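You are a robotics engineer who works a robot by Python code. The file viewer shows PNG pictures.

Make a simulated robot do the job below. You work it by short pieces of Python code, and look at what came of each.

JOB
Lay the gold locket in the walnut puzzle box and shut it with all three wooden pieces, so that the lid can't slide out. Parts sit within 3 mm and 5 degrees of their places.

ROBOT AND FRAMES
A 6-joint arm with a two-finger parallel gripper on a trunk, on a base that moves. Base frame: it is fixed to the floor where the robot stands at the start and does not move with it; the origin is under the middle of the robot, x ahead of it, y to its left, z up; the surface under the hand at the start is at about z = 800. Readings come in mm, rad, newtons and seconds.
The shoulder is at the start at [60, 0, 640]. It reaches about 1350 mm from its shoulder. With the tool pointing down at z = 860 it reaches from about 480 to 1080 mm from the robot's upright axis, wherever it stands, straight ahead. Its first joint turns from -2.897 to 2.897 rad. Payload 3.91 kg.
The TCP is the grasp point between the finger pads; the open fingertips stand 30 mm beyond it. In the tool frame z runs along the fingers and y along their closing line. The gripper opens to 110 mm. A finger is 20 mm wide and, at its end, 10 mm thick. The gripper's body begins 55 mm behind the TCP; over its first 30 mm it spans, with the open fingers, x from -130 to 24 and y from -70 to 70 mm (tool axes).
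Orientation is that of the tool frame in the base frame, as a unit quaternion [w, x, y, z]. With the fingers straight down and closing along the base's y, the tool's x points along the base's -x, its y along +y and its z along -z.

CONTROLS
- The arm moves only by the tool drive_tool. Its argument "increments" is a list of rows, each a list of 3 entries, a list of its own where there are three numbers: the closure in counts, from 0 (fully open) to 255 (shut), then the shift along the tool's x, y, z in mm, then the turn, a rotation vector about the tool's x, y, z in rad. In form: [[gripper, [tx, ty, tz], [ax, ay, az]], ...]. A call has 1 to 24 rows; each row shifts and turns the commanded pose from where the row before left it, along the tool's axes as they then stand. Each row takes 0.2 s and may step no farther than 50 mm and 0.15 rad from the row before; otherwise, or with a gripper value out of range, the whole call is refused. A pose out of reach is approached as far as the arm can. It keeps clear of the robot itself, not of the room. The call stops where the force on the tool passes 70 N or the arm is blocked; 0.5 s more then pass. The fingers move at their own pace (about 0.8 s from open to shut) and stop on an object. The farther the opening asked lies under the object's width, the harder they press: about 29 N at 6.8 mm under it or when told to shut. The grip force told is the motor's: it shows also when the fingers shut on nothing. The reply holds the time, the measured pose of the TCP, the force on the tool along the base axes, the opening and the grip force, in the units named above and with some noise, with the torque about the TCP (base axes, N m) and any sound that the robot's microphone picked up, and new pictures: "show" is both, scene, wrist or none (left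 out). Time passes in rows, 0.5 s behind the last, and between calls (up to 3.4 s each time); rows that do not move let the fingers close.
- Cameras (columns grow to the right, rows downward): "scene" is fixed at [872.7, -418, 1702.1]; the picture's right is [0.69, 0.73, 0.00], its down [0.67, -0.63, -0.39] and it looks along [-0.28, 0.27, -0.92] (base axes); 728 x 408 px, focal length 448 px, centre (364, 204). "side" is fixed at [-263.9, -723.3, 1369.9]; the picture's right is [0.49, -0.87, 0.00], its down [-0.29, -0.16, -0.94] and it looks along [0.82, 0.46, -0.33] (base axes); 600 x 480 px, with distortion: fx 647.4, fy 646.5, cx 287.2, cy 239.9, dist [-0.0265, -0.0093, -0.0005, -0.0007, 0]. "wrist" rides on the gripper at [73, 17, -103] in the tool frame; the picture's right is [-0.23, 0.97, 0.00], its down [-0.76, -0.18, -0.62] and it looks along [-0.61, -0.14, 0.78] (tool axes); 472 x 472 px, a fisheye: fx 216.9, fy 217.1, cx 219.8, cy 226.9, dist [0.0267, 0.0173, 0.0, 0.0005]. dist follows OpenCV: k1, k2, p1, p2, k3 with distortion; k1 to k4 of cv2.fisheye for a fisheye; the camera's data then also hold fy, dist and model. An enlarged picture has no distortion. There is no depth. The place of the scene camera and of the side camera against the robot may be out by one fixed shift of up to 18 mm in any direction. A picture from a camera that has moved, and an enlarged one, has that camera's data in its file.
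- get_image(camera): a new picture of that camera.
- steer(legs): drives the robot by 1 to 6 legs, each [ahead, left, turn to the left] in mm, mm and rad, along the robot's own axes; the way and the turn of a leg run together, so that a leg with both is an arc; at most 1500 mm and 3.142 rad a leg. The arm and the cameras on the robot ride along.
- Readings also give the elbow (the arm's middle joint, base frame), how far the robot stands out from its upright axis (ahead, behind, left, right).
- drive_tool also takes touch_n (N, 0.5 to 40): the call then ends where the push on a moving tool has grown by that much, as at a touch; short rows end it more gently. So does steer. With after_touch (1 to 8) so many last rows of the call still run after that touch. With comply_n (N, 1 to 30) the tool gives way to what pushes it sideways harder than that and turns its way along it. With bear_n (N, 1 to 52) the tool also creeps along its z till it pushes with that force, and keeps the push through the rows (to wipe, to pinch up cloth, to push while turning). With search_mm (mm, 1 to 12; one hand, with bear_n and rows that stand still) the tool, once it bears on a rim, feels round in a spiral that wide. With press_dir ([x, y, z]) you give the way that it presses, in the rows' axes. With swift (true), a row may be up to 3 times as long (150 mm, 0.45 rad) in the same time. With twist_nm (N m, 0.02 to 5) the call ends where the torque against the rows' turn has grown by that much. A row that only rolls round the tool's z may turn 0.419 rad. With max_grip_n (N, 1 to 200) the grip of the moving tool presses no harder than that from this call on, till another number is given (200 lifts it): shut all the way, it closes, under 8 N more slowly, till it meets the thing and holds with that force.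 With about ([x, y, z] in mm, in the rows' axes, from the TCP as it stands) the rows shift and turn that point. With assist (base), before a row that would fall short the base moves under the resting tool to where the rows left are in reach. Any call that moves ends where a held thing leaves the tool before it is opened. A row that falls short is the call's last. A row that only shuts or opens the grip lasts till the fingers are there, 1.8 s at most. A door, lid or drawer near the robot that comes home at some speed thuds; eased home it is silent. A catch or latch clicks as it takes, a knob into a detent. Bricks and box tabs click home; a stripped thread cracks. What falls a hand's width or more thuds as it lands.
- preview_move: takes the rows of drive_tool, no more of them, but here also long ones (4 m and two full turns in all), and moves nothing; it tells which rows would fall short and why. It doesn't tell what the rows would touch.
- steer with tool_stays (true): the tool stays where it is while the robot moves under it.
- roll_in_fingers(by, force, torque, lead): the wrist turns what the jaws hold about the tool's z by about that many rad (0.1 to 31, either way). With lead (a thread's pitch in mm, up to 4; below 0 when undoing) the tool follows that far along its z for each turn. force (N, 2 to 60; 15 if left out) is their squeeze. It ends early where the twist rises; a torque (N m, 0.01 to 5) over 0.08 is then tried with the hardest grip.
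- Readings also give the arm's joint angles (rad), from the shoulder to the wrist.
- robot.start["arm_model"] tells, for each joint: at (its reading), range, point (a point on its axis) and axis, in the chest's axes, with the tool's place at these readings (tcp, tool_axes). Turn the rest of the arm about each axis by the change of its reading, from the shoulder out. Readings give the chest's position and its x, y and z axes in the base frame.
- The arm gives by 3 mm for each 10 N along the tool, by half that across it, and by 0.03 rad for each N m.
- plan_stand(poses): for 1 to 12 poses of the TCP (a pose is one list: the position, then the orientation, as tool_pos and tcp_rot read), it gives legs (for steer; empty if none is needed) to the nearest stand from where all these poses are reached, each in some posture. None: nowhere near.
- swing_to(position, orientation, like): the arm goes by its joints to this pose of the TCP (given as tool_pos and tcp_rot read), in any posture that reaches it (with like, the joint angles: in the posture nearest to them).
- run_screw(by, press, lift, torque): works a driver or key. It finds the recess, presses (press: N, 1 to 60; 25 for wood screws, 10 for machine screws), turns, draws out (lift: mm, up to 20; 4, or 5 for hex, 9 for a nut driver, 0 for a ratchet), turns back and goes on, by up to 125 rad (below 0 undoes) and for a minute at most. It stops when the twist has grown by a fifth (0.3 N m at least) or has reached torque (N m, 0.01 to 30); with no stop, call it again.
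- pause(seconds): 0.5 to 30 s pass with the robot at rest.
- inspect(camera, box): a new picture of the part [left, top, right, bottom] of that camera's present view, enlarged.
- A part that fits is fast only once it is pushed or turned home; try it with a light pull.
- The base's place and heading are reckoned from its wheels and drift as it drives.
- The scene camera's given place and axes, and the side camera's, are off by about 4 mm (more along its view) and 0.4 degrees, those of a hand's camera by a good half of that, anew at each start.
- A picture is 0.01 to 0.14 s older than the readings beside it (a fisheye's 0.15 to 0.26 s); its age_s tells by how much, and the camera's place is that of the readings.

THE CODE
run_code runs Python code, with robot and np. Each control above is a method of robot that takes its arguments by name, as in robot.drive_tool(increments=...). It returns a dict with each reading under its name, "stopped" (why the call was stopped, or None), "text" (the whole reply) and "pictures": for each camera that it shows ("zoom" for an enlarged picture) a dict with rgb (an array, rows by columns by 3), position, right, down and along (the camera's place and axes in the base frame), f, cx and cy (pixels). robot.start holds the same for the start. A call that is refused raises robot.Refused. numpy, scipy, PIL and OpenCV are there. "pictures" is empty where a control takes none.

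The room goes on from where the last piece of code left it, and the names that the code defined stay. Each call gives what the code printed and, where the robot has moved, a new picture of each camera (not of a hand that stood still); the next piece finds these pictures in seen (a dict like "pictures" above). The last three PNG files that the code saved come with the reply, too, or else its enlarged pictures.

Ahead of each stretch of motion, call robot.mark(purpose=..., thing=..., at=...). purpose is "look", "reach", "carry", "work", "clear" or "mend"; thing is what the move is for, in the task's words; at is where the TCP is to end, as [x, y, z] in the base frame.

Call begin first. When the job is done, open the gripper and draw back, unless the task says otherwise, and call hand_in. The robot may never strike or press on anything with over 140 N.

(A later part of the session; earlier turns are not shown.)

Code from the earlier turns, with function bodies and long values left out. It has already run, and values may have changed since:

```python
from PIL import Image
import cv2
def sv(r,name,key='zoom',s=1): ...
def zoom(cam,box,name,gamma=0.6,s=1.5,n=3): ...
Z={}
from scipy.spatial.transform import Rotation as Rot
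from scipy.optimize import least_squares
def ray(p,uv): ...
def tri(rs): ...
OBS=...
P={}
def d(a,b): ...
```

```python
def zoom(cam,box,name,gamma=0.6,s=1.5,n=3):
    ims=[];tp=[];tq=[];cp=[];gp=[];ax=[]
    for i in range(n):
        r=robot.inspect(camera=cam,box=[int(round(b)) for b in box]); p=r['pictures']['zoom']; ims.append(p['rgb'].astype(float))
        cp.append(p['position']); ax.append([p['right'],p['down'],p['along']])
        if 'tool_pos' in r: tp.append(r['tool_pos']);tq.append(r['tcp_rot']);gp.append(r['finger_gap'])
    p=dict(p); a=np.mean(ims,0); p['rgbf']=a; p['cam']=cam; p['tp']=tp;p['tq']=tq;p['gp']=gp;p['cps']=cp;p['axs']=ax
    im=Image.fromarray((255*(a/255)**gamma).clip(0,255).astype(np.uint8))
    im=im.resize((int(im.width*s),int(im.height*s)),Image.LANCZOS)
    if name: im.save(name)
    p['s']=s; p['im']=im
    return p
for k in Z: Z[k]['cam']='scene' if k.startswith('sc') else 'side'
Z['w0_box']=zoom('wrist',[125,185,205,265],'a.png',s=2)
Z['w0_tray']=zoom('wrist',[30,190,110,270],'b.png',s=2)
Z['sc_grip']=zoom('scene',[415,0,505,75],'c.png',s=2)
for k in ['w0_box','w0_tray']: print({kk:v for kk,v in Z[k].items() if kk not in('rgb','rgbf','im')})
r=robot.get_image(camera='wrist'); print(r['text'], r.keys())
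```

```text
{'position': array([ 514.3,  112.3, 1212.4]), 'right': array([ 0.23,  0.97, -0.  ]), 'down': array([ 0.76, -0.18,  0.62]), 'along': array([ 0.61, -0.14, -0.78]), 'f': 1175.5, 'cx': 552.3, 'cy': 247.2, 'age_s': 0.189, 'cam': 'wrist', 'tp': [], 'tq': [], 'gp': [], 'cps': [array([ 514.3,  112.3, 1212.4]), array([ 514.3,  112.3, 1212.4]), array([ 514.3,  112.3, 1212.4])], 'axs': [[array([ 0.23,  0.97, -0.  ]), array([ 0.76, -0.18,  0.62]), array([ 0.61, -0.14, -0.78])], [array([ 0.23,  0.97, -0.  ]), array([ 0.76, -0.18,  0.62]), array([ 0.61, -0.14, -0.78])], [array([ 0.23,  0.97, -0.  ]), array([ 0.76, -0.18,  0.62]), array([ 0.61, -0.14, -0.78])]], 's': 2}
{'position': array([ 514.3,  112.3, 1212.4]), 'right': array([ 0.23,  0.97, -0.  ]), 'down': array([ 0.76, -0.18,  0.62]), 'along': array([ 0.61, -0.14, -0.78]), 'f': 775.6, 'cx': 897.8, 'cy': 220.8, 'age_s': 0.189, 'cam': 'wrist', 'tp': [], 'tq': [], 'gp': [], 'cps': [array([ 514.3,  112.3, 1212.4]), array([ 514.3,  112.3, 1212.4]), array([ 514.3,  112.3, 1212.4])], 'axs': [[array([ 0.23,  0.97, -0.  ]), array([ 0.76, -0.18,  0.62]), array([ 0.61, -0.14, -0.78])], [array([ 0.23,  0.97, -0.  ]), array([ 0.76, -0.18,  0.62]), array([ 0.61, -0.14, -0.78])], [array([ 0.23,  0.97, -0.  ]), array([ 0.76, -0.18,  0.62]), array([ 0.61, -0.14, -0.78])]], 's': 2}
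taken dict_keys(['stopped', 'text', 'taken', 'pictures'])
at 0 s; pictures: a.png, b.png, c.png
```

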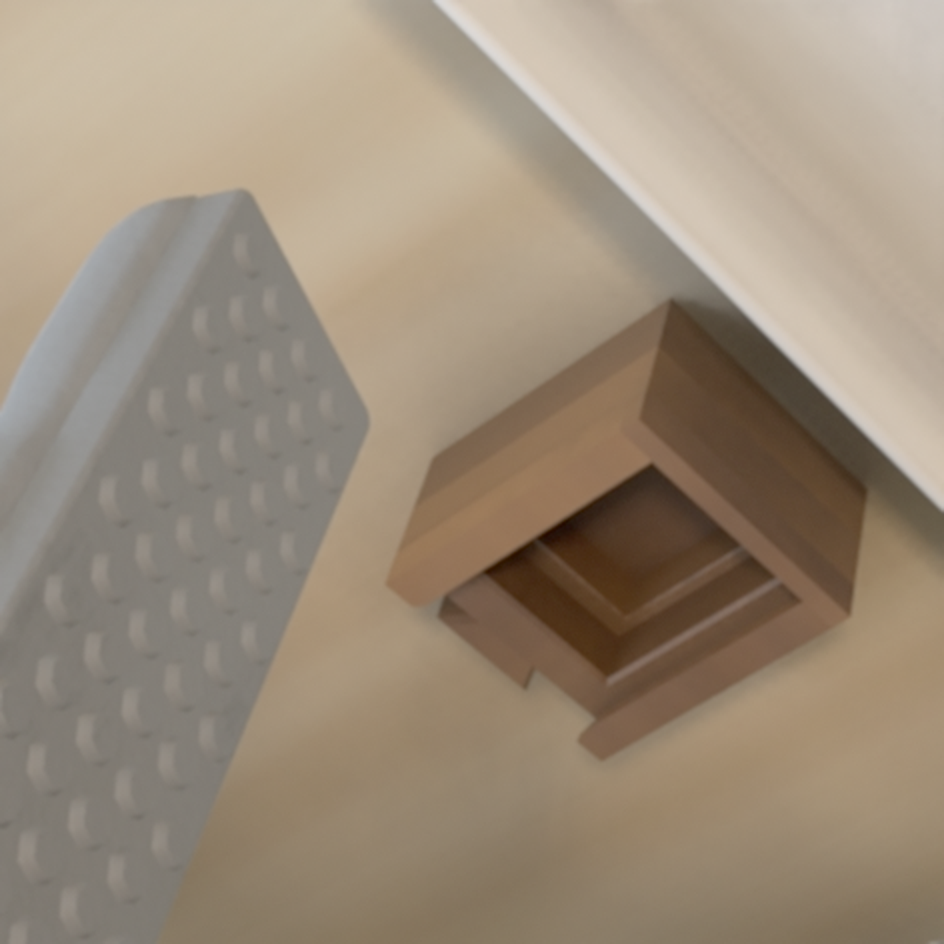

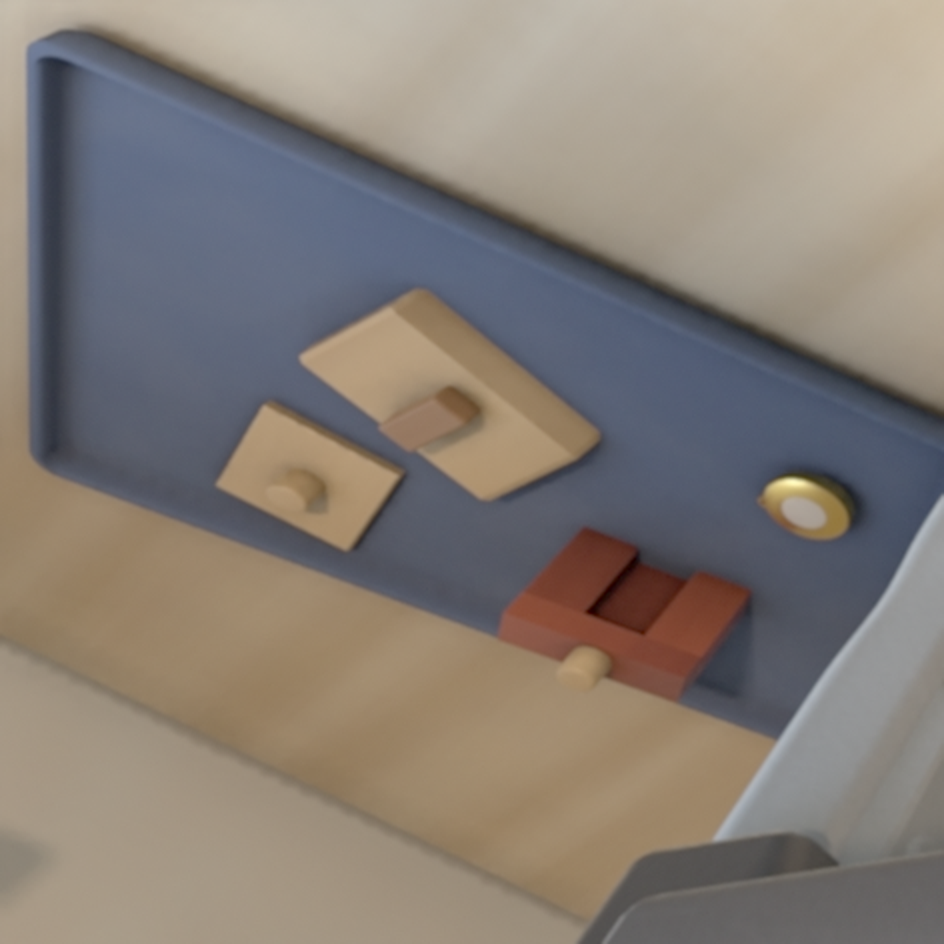

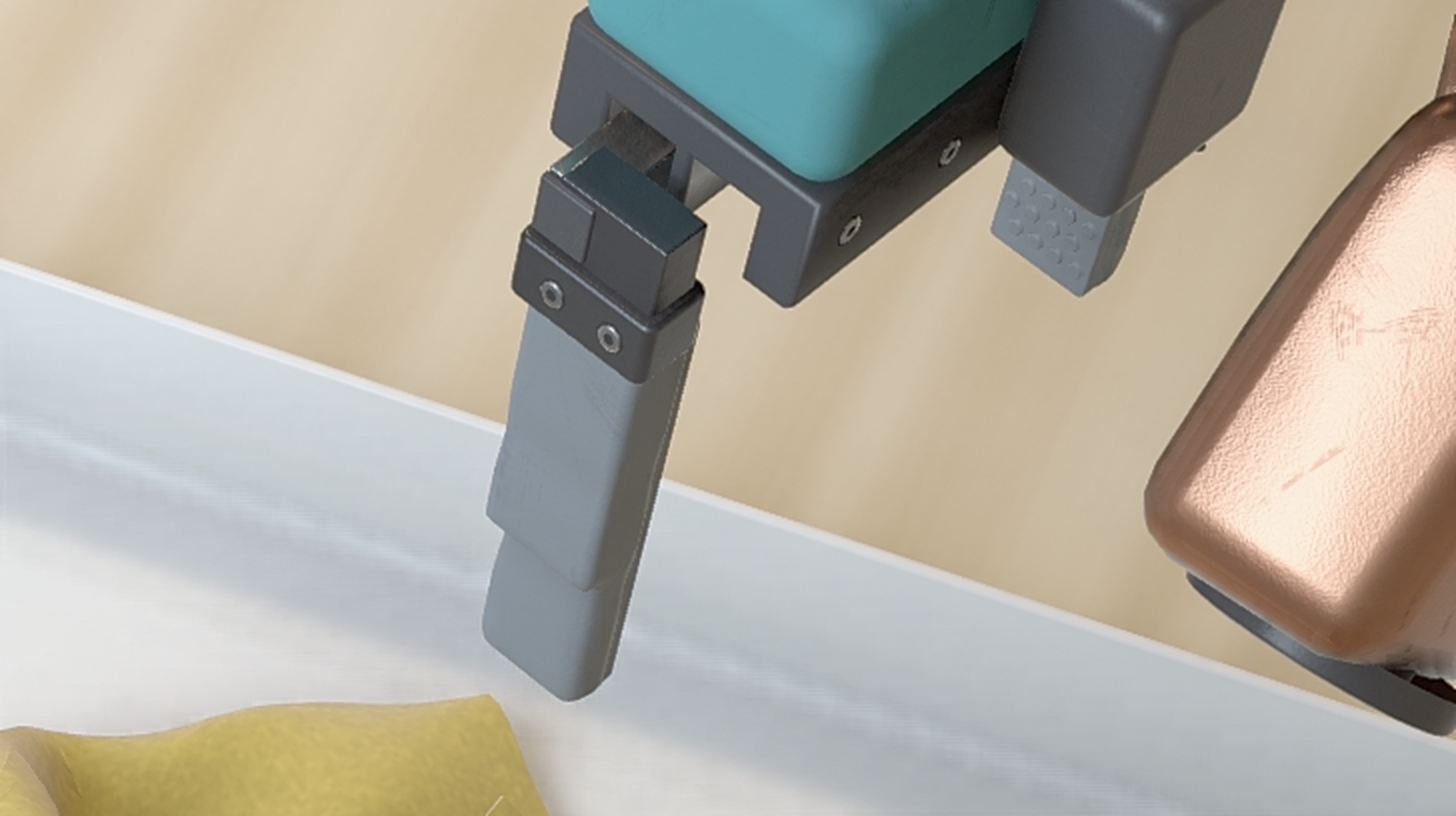

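```python
Z['w0_f2']=zoom('wrist',[280,150,360,230],'a.png',s=2)
Z['w0_s2']=zoom('wrist',[270,225,370,310],'b.png',s=2)
Z['w0_s1']=zoom('wrist',[70,265,150,325],'c.png',s=2)
```

```text
at 0 s; pictures: a.png, b.png, c.png
```

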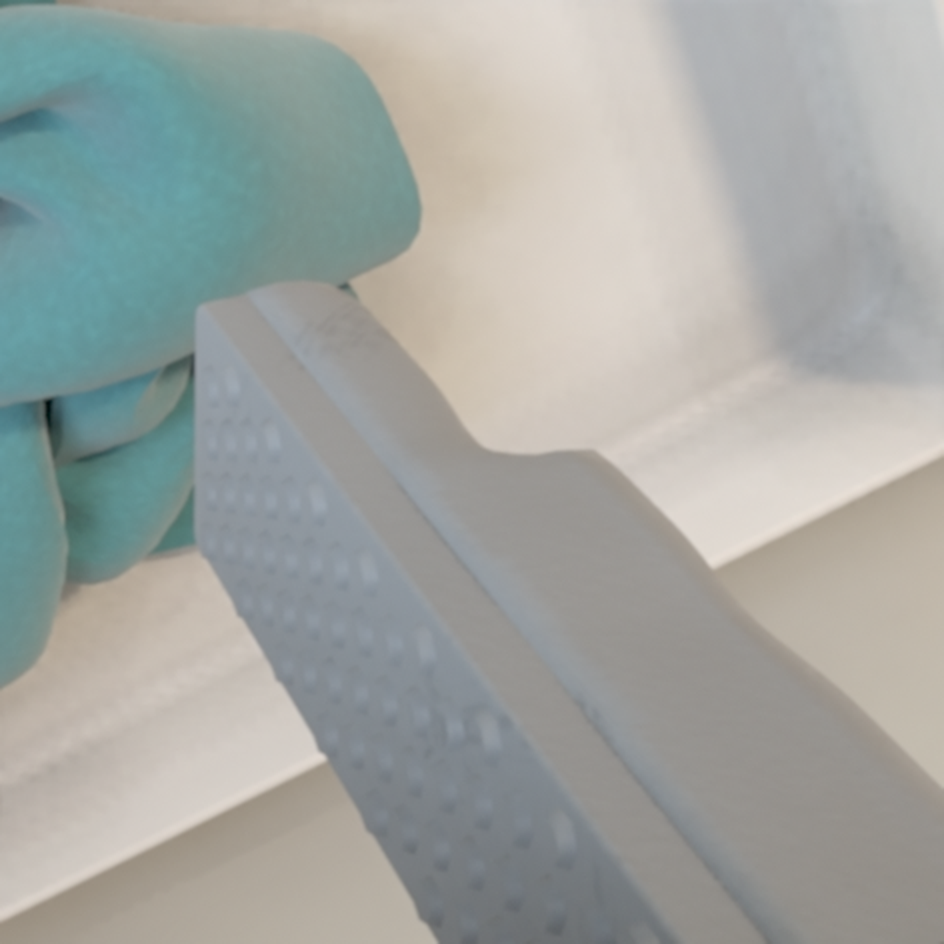

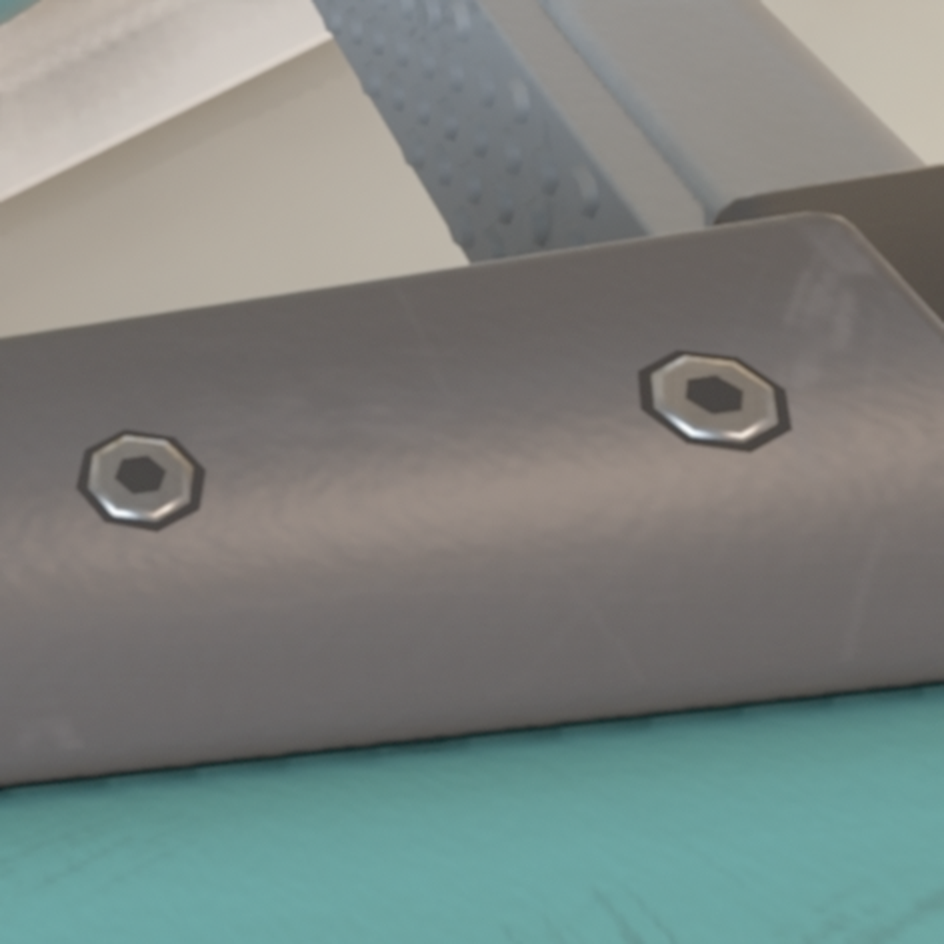

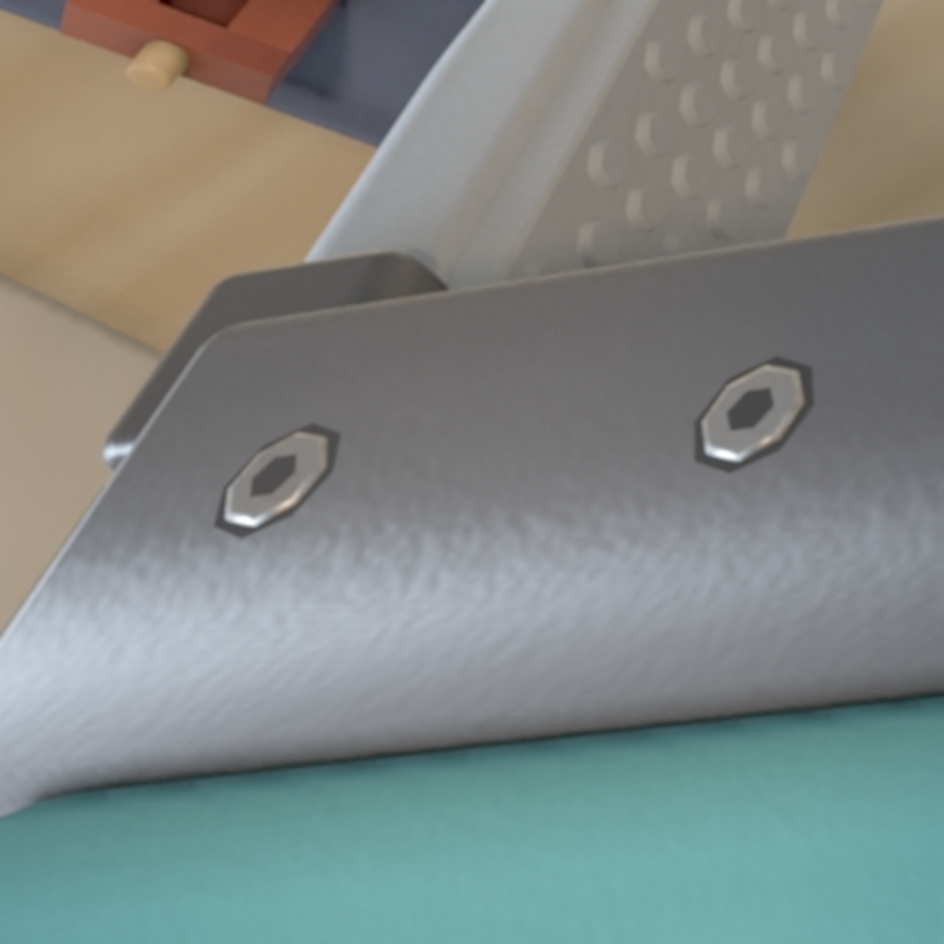

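```python
def q2R(q): return Rot.from_quat([q[1],q[2],q[3],q[0]]).as_matrix()
def rv(v): return cv2.Rodrigues(np.asarray(v,float))[0]
def Rz(a): c,s=np.cos(a),np.sin(a); return np.array([[c,-s,0],[s,c,0],[0,0,1.]])
def ortho(M): U,_,V=np.linalg.svd(M); return U@V
def camR(p): return ortho(np.array([p['right'],p['down'],p['along']]).T)
R0=q2R(robot.start['tcp_rot']); p0=np.array(robot.start['tool_pos'])
w=robot.start['pictures']['wrist']
Rtc=R0.T@camR(w); ptc=R0.T@(w['position']-p0); print(ptc); print(np.round(Rtc.T,4).tolist())
FIX={c:(np.array(robot.start['pictures'][c]['position']),camR(robot.start['pictures'][c])) for c in('scene','side')}
PAR={}  # name: [value, prior mean, prior sigma]
def par(n,v,s):
    v=np.atleast_1d(np.array(v,float)); PAR[n]=[v.copy(),v.copy(),np.broadcast_to(np.array(s,float),v.shape).copy()]
STOP={}
def add_stop(n,pos,R,gap,sp=0.4,sr=0.002):
    STOP[n]=(np.array(pos,float),R,gap); par('st_'+n,np.zeros(6),[sp]*3+[sr]*3)
add_stop('s0',p0,R0,110.0)
for k in Z: Z[k]['stop']='s0'
par('shift',[0,0,0],11); 
for c in FIX: par(c,np.zeros(6),[5]*3+[0.007]*3)
par('wrist',np.zeros(6),[2.5]*3+[0.004]*3)
par('pp',np.zeros(6),0.01)
def toolpose(V,st):
    p,R,g=STOP[st]; d=V['st_'+st]; return p+d[:3],rv(d[3:])@R
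def campose(V,im):
    c=im['cam']
    if c in FIX:
        p,R=FIX[c]; return p+V['shift']+V[c][:3],rv(V[c][3:])@R
    p,R=toolpose(V,im['stop']); return p+R@(ptc+V['wrist'][:3]),R@rv(V['wrist'][3:])@Rtc
def proj(V,im,X,cp=None):
    p,R=cp or campose(V,im); c=(np.asarray(X)-p)@R
    return (c[...,:2]/c[...,2:3]*im['f']+[im['cx'],im['cy']])*im['s']
def vray(V,im,uv):
    p,R=campose(V,im); d=R@np.array([(uv[0]/im['s']-im['cx'])/im['f'],(uv[1]/im['s']-im['cy'])/im['f'],1]); return p,d/np.linalg.norm(d)
DIM={}
def dim(**k):
    for n,v in k.items():
        v,s=v if isinstance(v,tuple) else (v,3)
        par('d_'+n,v,s)
dim(zt=(800,10),ztr=(3,3),L=72,W=63.5,H=43.4,tb=5,Wi=45.2,dl=8,dw=28,kT=15.5,kW=56,kH=43.4,kK=10,iL=51,iW=41,iH=3,iK=10,lL=62.5,lW=44.6,lH=10,oH=8,
    sx=20,sy1=28,sy2=51,sz=-66,px=(9.7,0.5),py=(0.2,0.4),pz=(29.8,0.3),fx=5,fy=18,fz=-50)
par('o_box',[801,-63,np.radians(-67)],[50,50,1]);par('o_key',[792,-379,np.radians(-47.4)],[50,50,1])
par('o_in',[725,-466,np.radians(-61)],[50,50,1]);par('o_lid',[707,-390,np.radians(12.2)],[50,50,1]);par('o_lock',[774,-304,0],[50,50,.01])
def frame(V,fr,st):
    if fr=='tool': return toolpose(V,st)
    if fr.startswith('h_'):
        p,R=toolpose(V,st); v=V[fr]; return p+R@v[:3],R@rv(v[3:])@HELD[fr]
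    if fr.startswith('p_'): return V[fr],np.eye(3)
    v=V['o_'+fr]; z=V['d_zt'][0]+(0 if fr.startswith('box') else V['d_ztr'][0])
    return np.array([v[0],v[1],z]),Rz(v[2])
HELD={}
OB=[]
def ob(im,fr,expr,uv,sig=2): OB.append((im,fr,compile(expr,'e','eval'),np.array(uv,float),sig,expr))
ED=[]
def vals(): return {k:v[0] for k,v in PAR.items()}
def dims(V): return {k[2:]:v[0] for k,v in V.items() if k.startswith('d_')}
def resid(V,obs,eds):
    D=dims(V); cc={};ff={};out=[]
    def get(im,fr):
        I=Z[im]; st=I['stop']; D['g']=STOP[st][2]/2
        if im not in cc: cc[im]=campose(V,I)
        if (fr,st) not in ff: ff[fr,st]=frame(V,fr,st)
        return I,cc[im],ff[fr,st]
    for im,fr,ex,uv,sig,_ in obs:
        I,cp,(p,R)=get(im,fr)
        out.append((proj(V,I,p+R@np.array(eval(ex,{},D),float),cp)-uv)/sig)
    for im,fr,ex,pts,sig,_ in eds:
        I,cp,(p,R)=get(im,fr)
        a,b=proj(V,I,p+np.array(eval(ex,{},D),float)@R.T,cp); t=(b-a)/np.linalg.norm(b-a)
        out.append(((pts-a)@np.array([-t[1],t[0]]))/sig)
    return out
def solve(free=None,ims=None,show=2.0):
    names=[n for n in PAR if free is None or n in free]
    obs=[o for o in OB if ims is None or o[0] in ims]; eds=[o for o in ED if ims is None or o[0] in ims]
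    idx=np.cumsum([0]+[len(PAR[n][0]) for n in names])
    x0,m,s=[np.concatenate([PAR[n][i] for n in names]) for i in range(3)]
    def un(x):
        V=vals(); V.update({n:x[idx[i]:idx[i+1]] for i,n in enumerate(names)}); return V
    def f(x):
        r=np.concatenate(resid(un(x),obs,eds)); r=np.sign(r)*np.sqrt(8*(np.sqrt(1+r*r/4)-1)+1e-18)
        return np.concatenate([r,(x-m)/s])
    R=least_squares(f,x0,x_scale='jac',max_nfev=60)
    V=un(R.x); sd=np.sqrt(np.diag(np.linalg.pinv(R.jac.T@R.jac)))
    global SD; SD={n:sd[idx[i]:idx[i+1]] for i,n in enumerate(names)}
    for n in names: PAR[n][0]=V[n].copy()
    rs=resid(V,obs,eds); print('rms',np.sqrt(np.mean(np.concatenate(rs)**2)).round(2))
    for o,r in zip(obs+eds,rs):
        if np.abs(r).max()>show: print('  out',o[0],o[1],o[5],r*o[4])
    return V
def rep(*names):
    for n in names:
        v=PAR[n][0].copy(); s=SD.get(n,0*v).copy()
        if len(v)==6: v[3:]*=57.296; s[3:]*=57.296
        if n.startswith('o_'): v[2]*=57.296; s[2]*=57.296
        print(n,v,'+-',s)
EX={'b_BL':('box','-L/2,-W/2,H'),'b_BR':('box','-L/2,W/2,H'),'b_FR':('box','L/2,W/2,H'),'b_FL':('box','L/2,-W/2,H'),'b_FL0':('box','L/2,-W/2,0'),
'b_FR0':('box','L/2,W/2,0'),'b_BL0':('box','-L/2,-W/2,0'),'b_BR0':('box','-L/2,W/2,0'),
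'b_iBL':('box','-L/2+tb,-Wi/2,H'),'b_iBR':('box','-L/2+tb,Wi/2,H'),'b_dL0':('box','L/2+dl,-dw/2,0'),'b_dR0':('box','L/2+dl,dw/2,0'),
'k_TL':('key','-kT/2,-kW/2,kH'),'k_TR':('key','-kT/2,kW/2,kH'),'k_BR':('key','kT/2,kW/2,kH'),'k_BL':('key','kT/2,-kW/2,kH'),'k_BL0':('key','kT/2,-kW/2,0'),
'k_TL0':('key','-kT/2,-kW/2,0'),'k_TR0':('key','-kT/2,kW/2,0'),'k_BR0':('key','kT/2,kW/2,0'),'k_knob':('key','0,0,kH+kK'),
'i_TL':('in','-iL/2,-iW/2,iH'),'i_TR':('in','-iL/2,iW/2,iH'),'i_BR':('in','iL/2,iW/2,iH'),'i_BL':('in','iL/2,-iW/2,iH'),'i_knob':('in','0,0,iH+iK'),
'l_T':('lid','-lL/2,lW/2,lH'),'l_R':('lid','lL/2,lW/2,lH'),'l_B':('lid','lL/2,-lW/2,lH'),'l_L':('lid','-lL/2,-lW/2,lH'),'lock':('lock','0,0,oH')}
for k,o in OBS.items():
    for im,uv in o: ob(im,*EX[k],uv)
for im,k,uv in [('sc_box','b_FR0',(973,852)),('sc_box','b_dR0',(813,853)),('side_box','b_BL0',(181,745)),('side_red','k_TL0',(631,841)),('side_red','k_TR0',(405,590)),('sc_red','k_BR0',(1043,839)),
 ('w0_box','b_BL',(640,417)),('w0_box','b_BR',(851,614)),('w0_box','b_FR',(603,760)),('w0_box','b_FL',(386,582)),('w0_box','b_BL0',(671,299)),('w0_box','b_BR0',(867,489)),('w0_box','b_FL0',(433,458)),('w0_box','b_iBL',(651,464)),('w0_box','b_iBR',(801,601)),
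 ('w0_tray','k_TL0',(583,527)),('w0_tray','k_TR0',(751,590)),('w0_tray','k_BL',(499,637)),('w0_tray','k_BR',(678,702)),('w0_tray','i_TL',(266,405)),('w0_tray','i_BL',(216,484)),('w0_tray','i_BR',(348,550)),('w0_tray','i_TR',(403,474)),('w0_tray','lock',(803,513))]:
    ob(im,*EX[k],uv)
for im,ex,uv,sg in [('w0_s2','sx,sy1,sz',(141,475),3),('w0_s2','sx,sy2,sz',(714,395),3),('w0_s1','sx,-sy1,sz',(751,409),3),('w0_s1','sx,-sy2,sz',(273,475),3),
 ('side_grip','sx,sy2,sz',(298,452),1.2),('side_grip','sx,sy1,sz',(364.5,459),1.2),('side_grip','sx,-sy1,sz',(531,477),1.2),('side_grip','sx,-sy2,sz',(601,484),1.2),
 ('sc_grip','-sx,-sy2,sz',(851,230),1.5),('sc_grip','-sx,-sy1,sz',(950,152),1.5),
 ('sc_grip','fx,-g-fy,fz',(552,294),1.5),('sc_grip','-fx,-g-fy,fz',(609,338),1.5),('side_grip','fx,-g-fy,fz',(748,551),1.2),('side_grip','-fx,-g-fy,fz',(781,544),1.2),
 ('sc_grip','px,g+py,pz',(991,232),2),('sc_grip','-px,g+py,pz',(1081,297),2),('side_grip','px,g+py,pz',(347,835),2),('side_grip','-px,g+py,pz',(408,820),2),
 ('w0_box','px,-g-py,pz',(246,188),3),('w0_box','-px,-g-py,pz',(371,419),3),('w0_f2','px,g+py,pz',(196,306),3),('w0_f2','-px,g+py,pz',(196,545),4)]:
    ob(im,'tool',ex,uv,sg)
V=solve(); rep('shift','scene','side','wrist','o_box','o_key','o_in','o_lid','o_lock','d_zt'); print({k:round(float(v),2) for k,v in dims(V).items()})
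```

```text
[  72.17   16.04 -101.8 ]
[[-0.2286, 0.9735, 0.0016], [-0.7628, -0.178, -0.6216], [-0.6049, -0.1433, 0.7833]]
rms 0.54
  out side_box box L/2+dl,-dw/2,0 [-0.3  -4.53]
shift [  3.46   5.33 -12.99] +- [3.78 4.33 3.86]
scene [-0.3  -1.09 -1.74 -0.28 -0.09  0.35] +- [4.06 3.6  3.56 0.1  0.1  0.12]
side [ 1.01  2.19 -0.95 -0.06  0.11  0.1 ] +- [4.18 3.71 3.53 0.07 0.09 0.12]
wrist [ 2.05  1.32 -0.22  0.19 -0.04  0.  ] +- [0.37 0.15 0.65 0.05 0.08 0.07]
o_box [802.44 -59.61 -66.59] +- [1.14 0.96 0.14]
o_key [ 795.56 -374.8   -47.29] +- [1.43 2.06 0.17]
o_in [ 728.53 -462.04  -60.72] +- [1.43 2.38 0.2 ]
o_lid [ 709.57 -386.44   12.28] +- [1.27 2.08 0.18]
o_lock [ 776.46 -300.27    0.  ] +- [1.31 1.78 0.57]
d_zt [801.24] +- [1.4]
{'zt': 801.24, 'ztr': 3.02, 'L': 71.78, 'W': 63.74, 'H': 43.13, 'tb': 5.2, 'Wi': 45.18, 'dl': 8.06, 'dw': 27.07, 'kT': 15.56, 'kW': 55.81, 'kH': 43.28, 'kK': 9.81, 'iL': 50.99, 'iW': 41.02, 'iH': 3.41, 'iK': 9.93, 'lL': 62.46, 'lW': 44.55, 'lH': 9.81, 'oH': 8.13, 'sx': 23.33, 'sy1': 25.23, 'sy2': 45.95, 'sz': -64.17, 'px': 9.67, 'py': 0.74, 'pz': 29.76, 'fx': 5.49, 'fy': 16.36, 'fz': -48.7}
at 0 s; pictures: none, as the robot has not moved
```

```python
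def hit(im,uv,fr,axis,val):
    V=vals(); o,d=vray(V,Z[im],uv); p,R=frame(V,fr,Z[im]['stop']); o=R.T@(o-p); d=R.T@d
    return o+d*(val-o[axis])/d[axis]
def tri2(fr,*obs):
    V=vals(); rs=[]
    for im,uv in obs:
        o,d=vray(V,Z[im],uv); p,R=frame(V,fr,Z[im]['stop']); rs.append((R.T@(o-p),R.T@d))
    X,e=tri(rs); return X,round(max(e),2)
print('chamfer top BR',tri2('box',('sc_box',(1106,319)),('side_box',(335,277))))
print('pocket BR',tri2('box',('sc_box',(1092,326)),('side_box',(344,290))))
print('pocket top FR',tri2('box',('sc_box',(975,684)),('side_box',(817,297))))
print('pocket FR',tri2('box',('w0_box',(610,677)),('side_box',(806,309))))
print('ledge BR',hit('sc_box',(1068,360),'box',0,-26))
print('lower top BR',[hit('sc_box',(1031,387),'box',2,z) for z in (14,16,18)])
print('lower bot BR',[hit('sc_box',(1011,416),'box',2,z) for z in (4,6,8)])
print('lower top FR',[hit('w0_box',(626,619),'box',2,z) for z in (14,16,18)])
print('layers',hit('side_box',(841,620),'box',1,-31.87),hit('side_box',(841,491),'box',1,-31.87))
print('groove corner',hit('sc_box',(573,596),'box',0,35.9),hit('side_box',(904,277),'box',0,35.9))
print('rail tips',hit('sc_box',(637,571),'box',2,43.13),hit('sc_box',(618,584),'box',2,43.13),hit('sc_box',(984,714),'box',2,43.13),hit('sc_box',(989,735),'box',2,43.13))
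print('dovetail root',hit('sc_box',(724,659),'box',0,35.9),hit('sc_box',(846,708),'box',0,35.9))
print('dovetail top',hit('sc_box',(660,702),'box',0,43.95),hit('sc_box',(864,783),'box',0,43.95),hit('side_box',(933,443),'box',0,43.95),hit('side_box',(961,348),'box',0,43.95))
print('key slot',hit('side_red',(496,364),'key',0,-7.78),hit('side_red',(573,443),'key',0,-7.78),hit('side_red',(475,661),'key',0,-7.78))
print('lid bottom',[hit('sc_lid',uv,'lid',2,0) for uv in [(819,152),(1226,440),(966,812),(556,512),(1231,463),(985,808)]])
print('lid end',[hit('side_lock',uv,'lid',2,0) for uv in [(613,843),(1083,910)]])
print('handle',tri2('lid',('sc_lid',(877,452)),('side_lock',(893,604))),[hit('sc_lid',uv,'lid',2,19) for uv in [(908,330),(985,388),(847,577),(769,522)]])
print('locket',[hit('sc_red',uv,'lock',2,5.5) for uv in [(1050,197),(1272,197),(1160,85),(1160,310),(1033,254)]])
print('locket side',[hit('side_lock',uv,'lock',2,z) for uv,z in [((430,397),0),((430,397),1),((430,361),5),((430,361),6),((430,361),7)]])
print('wall',hit('side_box',(80,88),'box',2,0),hit('side_box',(1200,128),'box',2,0))
print('tray base',hit('sc_box',(905,2),'box',2,0),hit('sc_box',(1740,325),'box',2,0),'rim',tri2('box',('sc_box',(1740,140)),('side_box',(60,0))))
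print('rim',[ (hit('sc_box',(1500,50),'box',2,z),hit('w0_box',(700,270),'box',2,z)) for z in (40,50,60)])
```

```text
chamfer top BR (array([-26.72,  21.8 ,  33.18]), np.float64(0.16))
pocket BR (array([-25.54,  20.56,  32.17]), np.float64(0.16))
pocket top FR (array([26.86, 21.69, 33.25]), np.float64(0.2))
pocket FR (array([25.8 , 21.23, 31.8 ]), np.float64(0.09))
ledge BR [-26.    20.72  17.8 ]
lower top BR [array([-22.16,  17.87,  14.  ]), array([-21.29,  17.66,  16.  ]), array([-20.43,  17.45,  18.  ])]
lower bot BR [array([-21.55,  17.77,   4.  ]), array([-20.7 ,  17.56,   6.  ]), array([-19.85,  17.35,   8.  ])]
lower top FR [array([24.33, 20.6 , 14.  ]), array([22.82, 19.5 , 16.  ]), array([21.32, 18.4 , 18.  ])]
layers [ 35.94 -31.87  18.2 ] [ 36.02 -31.87  33.19]
groove corner [ 35.9  -28.31  33.11] [35.9  29.01 32.95]
rail tips [ 33.35 -22.62  43.13] [ 35.91 -24.23  43.13] [33.69 22.83 43.13] [36.01 24.25 43.13]
dovetail root [35.9  -8.13 32.51] [35.9   7.95 32.67]
dovetail top [ 43.95 -13.55  31.13] [43.95 13.21 31.82] [ 43.95 -14.51  31.73] [43.95 13.48 31.2 ]
key slot [-7.78  9.68 33.07] [-7.78 -9.25 33.42] [-7.78 10.12  0.58]
lid bottom [array([-31.37,  26.54,   0.  ]), array([31.33, 26.91,  0.  ]), array([ 31.64, -26.76,   0.  ]), array([-31.01, -27.03,   0.  ]), array([33.47, 25.  ,  0.  ]), array([ 33.24, -25.08,   0.  ])]
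lid end [array([-32.31,  26.5 ,   0.  ]), array([-31.9 , -27.07,   0.  ])]
handle (array([ 0.25, -0.01, 18.37]), np.float64(0.08)) [array([-5.35, 13.61, 19.  ]), array([ 6.47, 13.38, 19.  ]), array([  6.33, -13.92,  19.  ]), array([ -5.27, -14.12,  19.  ])]
locket [array([-9.22, -9.76,  5.5 ]), array([ 9.32, 10.18,  5.5 ]), array([-9.97,  9.5 ,  5.5 ]), array([ 9.87, -9.22,  5.5 ]), array([ -5.59, -15.98,   5.5 ])]
locket side [array([-9.56, -4.4 ,  0.  ]), array([-11.42,  -5.15,   1.  ]), array([-9.6, -4.2,  5. ]), array([-11.48,  -4.96,   6.  ]), array([-13.35,  -5.71,   7.  ])]
wall [-80.69 159.15   0.  ] [ 57.28 160.02   0.  ]
tray base [-74.16 -13.5    0.  ] [-74.34 102.94   0.  ] rim (array([-73.43,  87.26,  41.64]), np.float64(4.65))
rim [(array([-79.2 ,  56.23,  40.  ]), array([-67.52, -49.19,  40.  ])), (array([-74.08,  54.7 ,  50.  ]), array([-73.09, -53.18,  50.  ])), (array([-68.96,  53.17,  60.  ]), array([-78.66, -57.18,  60.  ]))]
at 0 s; pictures: none, as the robot has not moved
```

```python
Z['sc_cu']=zoom('scene',[470,0,580,75],'a.png',s=1.6)
Z['side_cu']=zoom('side',[135,62,205,128],'b.png',s=1.6)
```

```text
at 0 s; pictures: a.png, b.png
```

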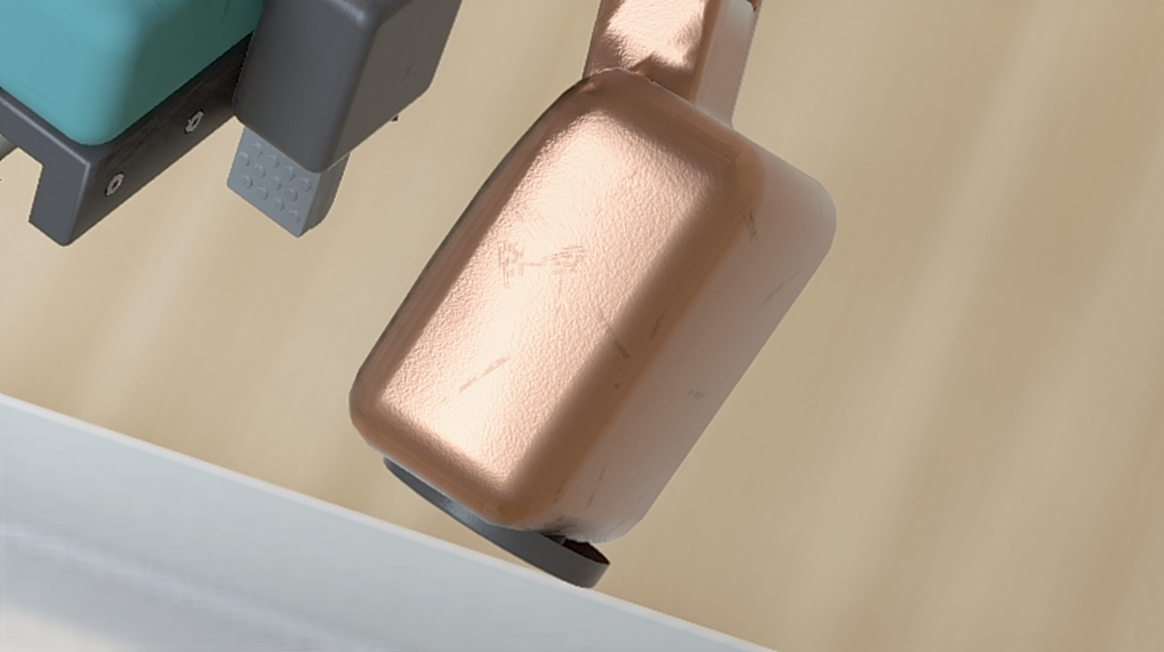

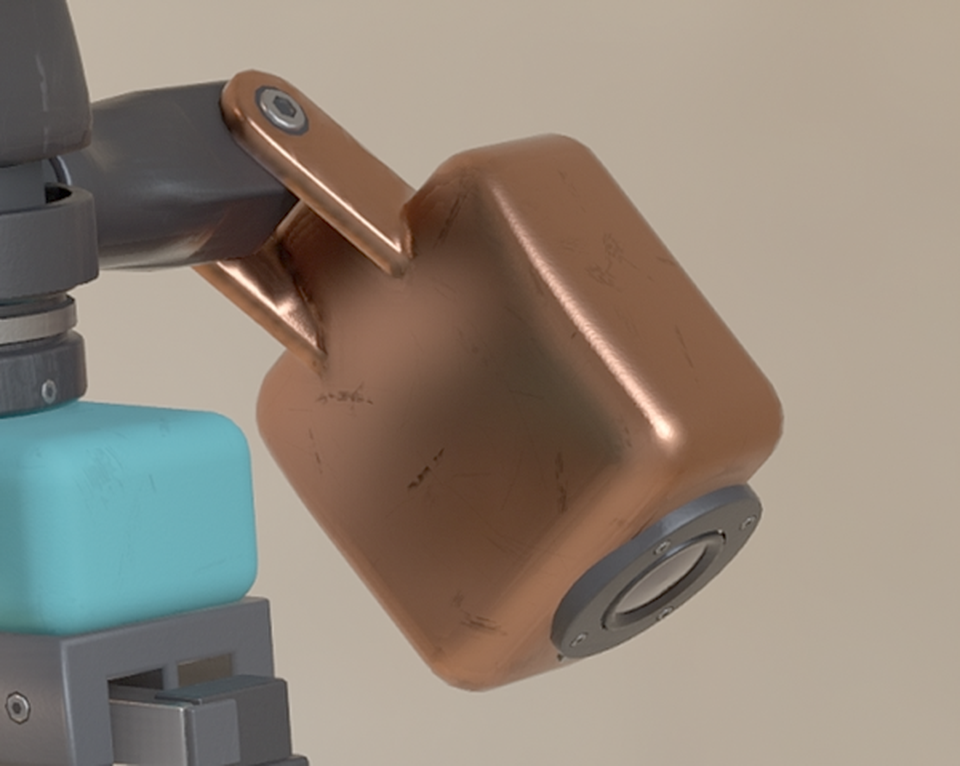

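```python
for k in ('sc_cu','side_cu'): Z[k]['stop']='s0'
print(tri2('tool',('sc_cu',(485,374)),('side_cu',(686,346))))
print(tri2('tool',('sc_cu',(512,260)),('side_cu',(598,272))))
print(tri2('tool',('sc_cu',(568,258)),('side_cu',(615,250))))
print(tri2('tool',('sc_cu',(520,515)),('side_cu',(783,415))))
print(tri2('tool',('sc_cu',(355,410)),('side_cu',(665,445))))
print(tri2('tool',('sc_cu',(745,150)),('side_cu',(560,135))))
print([hit('sc_cu',(836,220),'tool',0,x) for x in(-125,-130,-135,-140)])
print([hit('sc_cu',(609,565),'tool',0,x) for x in(-125,-130,-135,-140)])
print(hit('side_cu',(664,578),'tool',0,-106))
```

```text
(array([-108.71,  -68.96, -103.67]), np.float64(0.1))
(array([-101.21,  -58.63, -114.95]), np.float64(0.32))
(array([-108.44,  -55.94, -117.98]), np.float64(0.34))
(array([-125.58,  -74.79,  -91.25]), np.float64(0.19))
(array([-93.72, -76.08, -90.03]), np.float64(0.54))
(array([-119.73,  -36.96, -134.13]), np.float64(0.69))
[array([-125.  ,    0.24,  -99.35]), array([-130.  ,  -15.36, -113.91]), array([-135.  ,  -30.96, -128.47]), array([-140.  ,  -46.56, -143.03])]
[array([-125.  ,  -23.96,  -37.49]), array([-130.  ,  -38.82,  -53.94]), array([-135.  ,  -53.68,  -70.38]), array([-140.  ,  -68.54,  -86.83])]
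[-106.    -64.4   -67.39]
at 0 s; pictures: none, as the robot has not moved
```

```python
from scipy.spatial.transform import Slerp
DN=np.diag([-1.,1,-1])
def Ry(deg): return Rz(np.radians(deg))@DN
def cnt(gap): return int(np.clip(round(255*(1-gap/110)),0,255))
CUR={'p':p0.copy(),'R':R0.copy(),'g':0,'gap':110}
LOG=[]
def upd(r,quiet=False):
    CUR['p']=np.array(r['tool_pos']); CUR['R']=q2R(r['tcp_rot']); CUR['gap']=r['finger_gap']; CUR['r']=r; LOG.append(r)
    R=CUR['R']; yaw=np.degrees(np.arctan2(R[1,1],R[0,1]))-90
    if not quiet: print('t',r['t'],'pos',CUR['p'],'yaw %.2f'%yaw,'lean',np.degrees(R[:2,2]),'gap',r['finger_gap'],'grip',r['gripper_force'],'F',r['contact_force'],'T',r['torque'],'stopped',r['stopped'],[l for l in r['text'].split('\n') if any(k in l for k in('sound','mean','touch','went'))])
    return r
def rows_from(poses,gs):
    p,R=CUR['p'],CUR['R']; rows=[]
    for (pn,Rn),g in zip(poses,gs):
        rows.append([int(round(g)),np.round(R.T@(pn-p),3).tolist(),np.round(Rot.from_matrix(R.T@Rn).as_rotvec(),5).tolist()]); p,R=pn,Rn
    return rows
def curve(pts,rad=40):
    pts=[np.array(p,float) for p in pts]; out=[pts[0]]
    for i in range(1,len(pts)-1):
        a,b,c=pts[i-1],pts[i],pts[i+1]; la,lc=np.linalg.norm(a-b),np.linalg.norm(c-b)
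        ra=min(rad,la*(0.7 if i==1 else .5)); rc=min(rad,lc*(0.7 if i==len(pts)-2 else .5))
        A=b+(a-b)/la*ra; C=b+(c-b)/lc*rc
        out+=[(1-t)**2*A+2*t*(1-t)*b+t*t*C for t in np.linspace(0,1,15)]
    out.append(pts[-1]); out=np.array(out); s=np.r_[0,np.cumsum(np.linalg.norm(np.diff(out,axis=0),axis=1)+1e-9)]
    return out,s
def plan(pts,Rt,g=None,vmax=42,rad=40,n=None,rw=(0,1),gw=(0,1),ease=True):
    C,s=curve([CUR['p']]+list(pts),rad); ang=Rot.from_matrix(CUR['R'].T@Rt).magnitude()
    if n is None: n=int(np.clip(np.ceil(max(s[-1]*1.4/vmax,ang*1.4/0.13/(rw[1]-rw[0]))),2,24))
    t=np.arange(1,n+1)/n; u=(0.25*t+0.75*(3*t*t-2*t**3)) if ease else t
    sl=Slerp([0,1],Rot.from_matrix([CUR['R'],Rt])); g=CUR['g'] if g is None else g
    poses=[(np.array([np.interp(x*s[-1],s,C[:,k]) for k in range(3)]),sl(np.clip((x-rw[0])/(rw[1]-rw[0]),0,1)).as_matrix()) for x in u]
    gs=[CUR['g']+(g-CUR['g'])*np.clip((x-gw[0])/(gw[1]-gw[0]),0,1) for x in u]
    return rows_from(poses,gs)
def run(rows,**k):
    r=robot.drive_tool(increments=rows,**k); CUR['g']=rows[-1][0]; return upd(r)
def stop_here(n):
    r=robot.get_image(camera='wrist'); w=r['pictures']['wrist']; R=camR(w)@Rtc.T; p=w['position']-R@ptc
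    print('cam-derived minus reading',p-CUR['p'],np.degrees(Rot.from_matrix(R@CUR['R'].T).as_rotvec()))
    add_stop(n,(p+CUR['p'])/2,ortho(R+CUR['R']),CUR['gap']); CUR['st']=n
def fullpix(cam,X):
    V=vals(); p,R=campose(V,{'cam':cam,'stop':CUR['st']}); c=(np.atleast_2d(X)-p)@R; I=robot.start['pictures'][cam]
    K=np.array([[I['f'],0,I['cx']],[0,I.get('fy',I['f']),I['cy']],[0,0,1]])
    if cam=='wrist': return cv2.fisheye.projectPoints(c[None].astype(float),np.zeros(3),np.zeros(3),K,np.array(I['dist']))[0][0]
    return cv2.projectPoints(c.astype(float),np.zeros(3),np.zeros(3),K,np.array(I.get('dist',np.zeros(5))))[0][:,0]
def look(key,cam,X,half,name,s=None,**k):
    u,v=fullpix(cam,X)[0]; H,W=robot.start['pictures'][cam]['rgb'].shape[:2]
    box=[max(0,u-half),max(0,v-half),min(W,u+half),min(H,v+half)]
    Z[key]=zoom(cam,box,name,s=s or 2,**k); Z[key]['stop']=CUR['st']; return Z[key]
V=vals(); ztray=V['d_zt'][0]+V['d_ztr'][0]
tgt=np.array([*V['o_lock'][:2],ztray+30+35])
rows=plan([tgt+[0,0,70],tgt],Ry(35),g=cnt(44),rad=70,rw=(0,.85),gw=(0,.7))
print(len(rows),robot.preview_move(increments=rows)['text'])
robot.mark(purpose='reach',thing='gold locket',at=[*map(float,tgt[:2]),float(ztray+31)])
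r=run(rows); print(tgt); print(r['text'])
stop_here('s1')
X=np.array([*V['o_lock'][:2],ztray+20])
look('w1','wrist',X,65,'a.png'); look('side1','side',X+[0,0,50],45,'b.png'); look('sc1','scene',X+[0,0,50],45,'c.png')
```

```text
18 every row is in reach
t 4.8 pos [ 774.2 -302.9  869.2] yaw 35.17 lean [ 0.03 -0.11] gap 43.8 grip 0.0 F [0.2, 0.6, 0.2] T [-0.01, 0.0, 0.02] stopped None []
[ 776.46 -300.27  869.26]
t: 4.8
tool_pos: [774.2, -302.9, 869.2]
tcp_rot: [0.0, -0.302, 0.953, -0.001]
contact_force: [0.2, 0.6, 0.2]
torque: [-0.01, 0.0, 0.02]
finger_gap: 43.8
gripper_force: 0.0
joint angles: [0.403, 0.323, 0.0, 1.531, 0.002, 1.281, -1.016]
elbow: [269.1, -93.8, 1186.2]
joints allow a turn about the tool's z of: [4.014, -1.92]
robot x, y, heading: [2.1, 0.8, 0.002]
stands out: [928.0, 305.0, 305.0, 365.0]
chest position: [62.3, -1.6, 638.3]
chest axes: [[1.0, 0.0, -0.0042], [0.0, 1.0, 0.0014], [0.0042, -0.0014, 1.0]]
cam-derived minus reading [-0.89 -0.41  1.39] [ 0.19 -0.18 -0.  ]
at 5 s; pictures: scene, wrist, side, a.png, b.png, c.png
```

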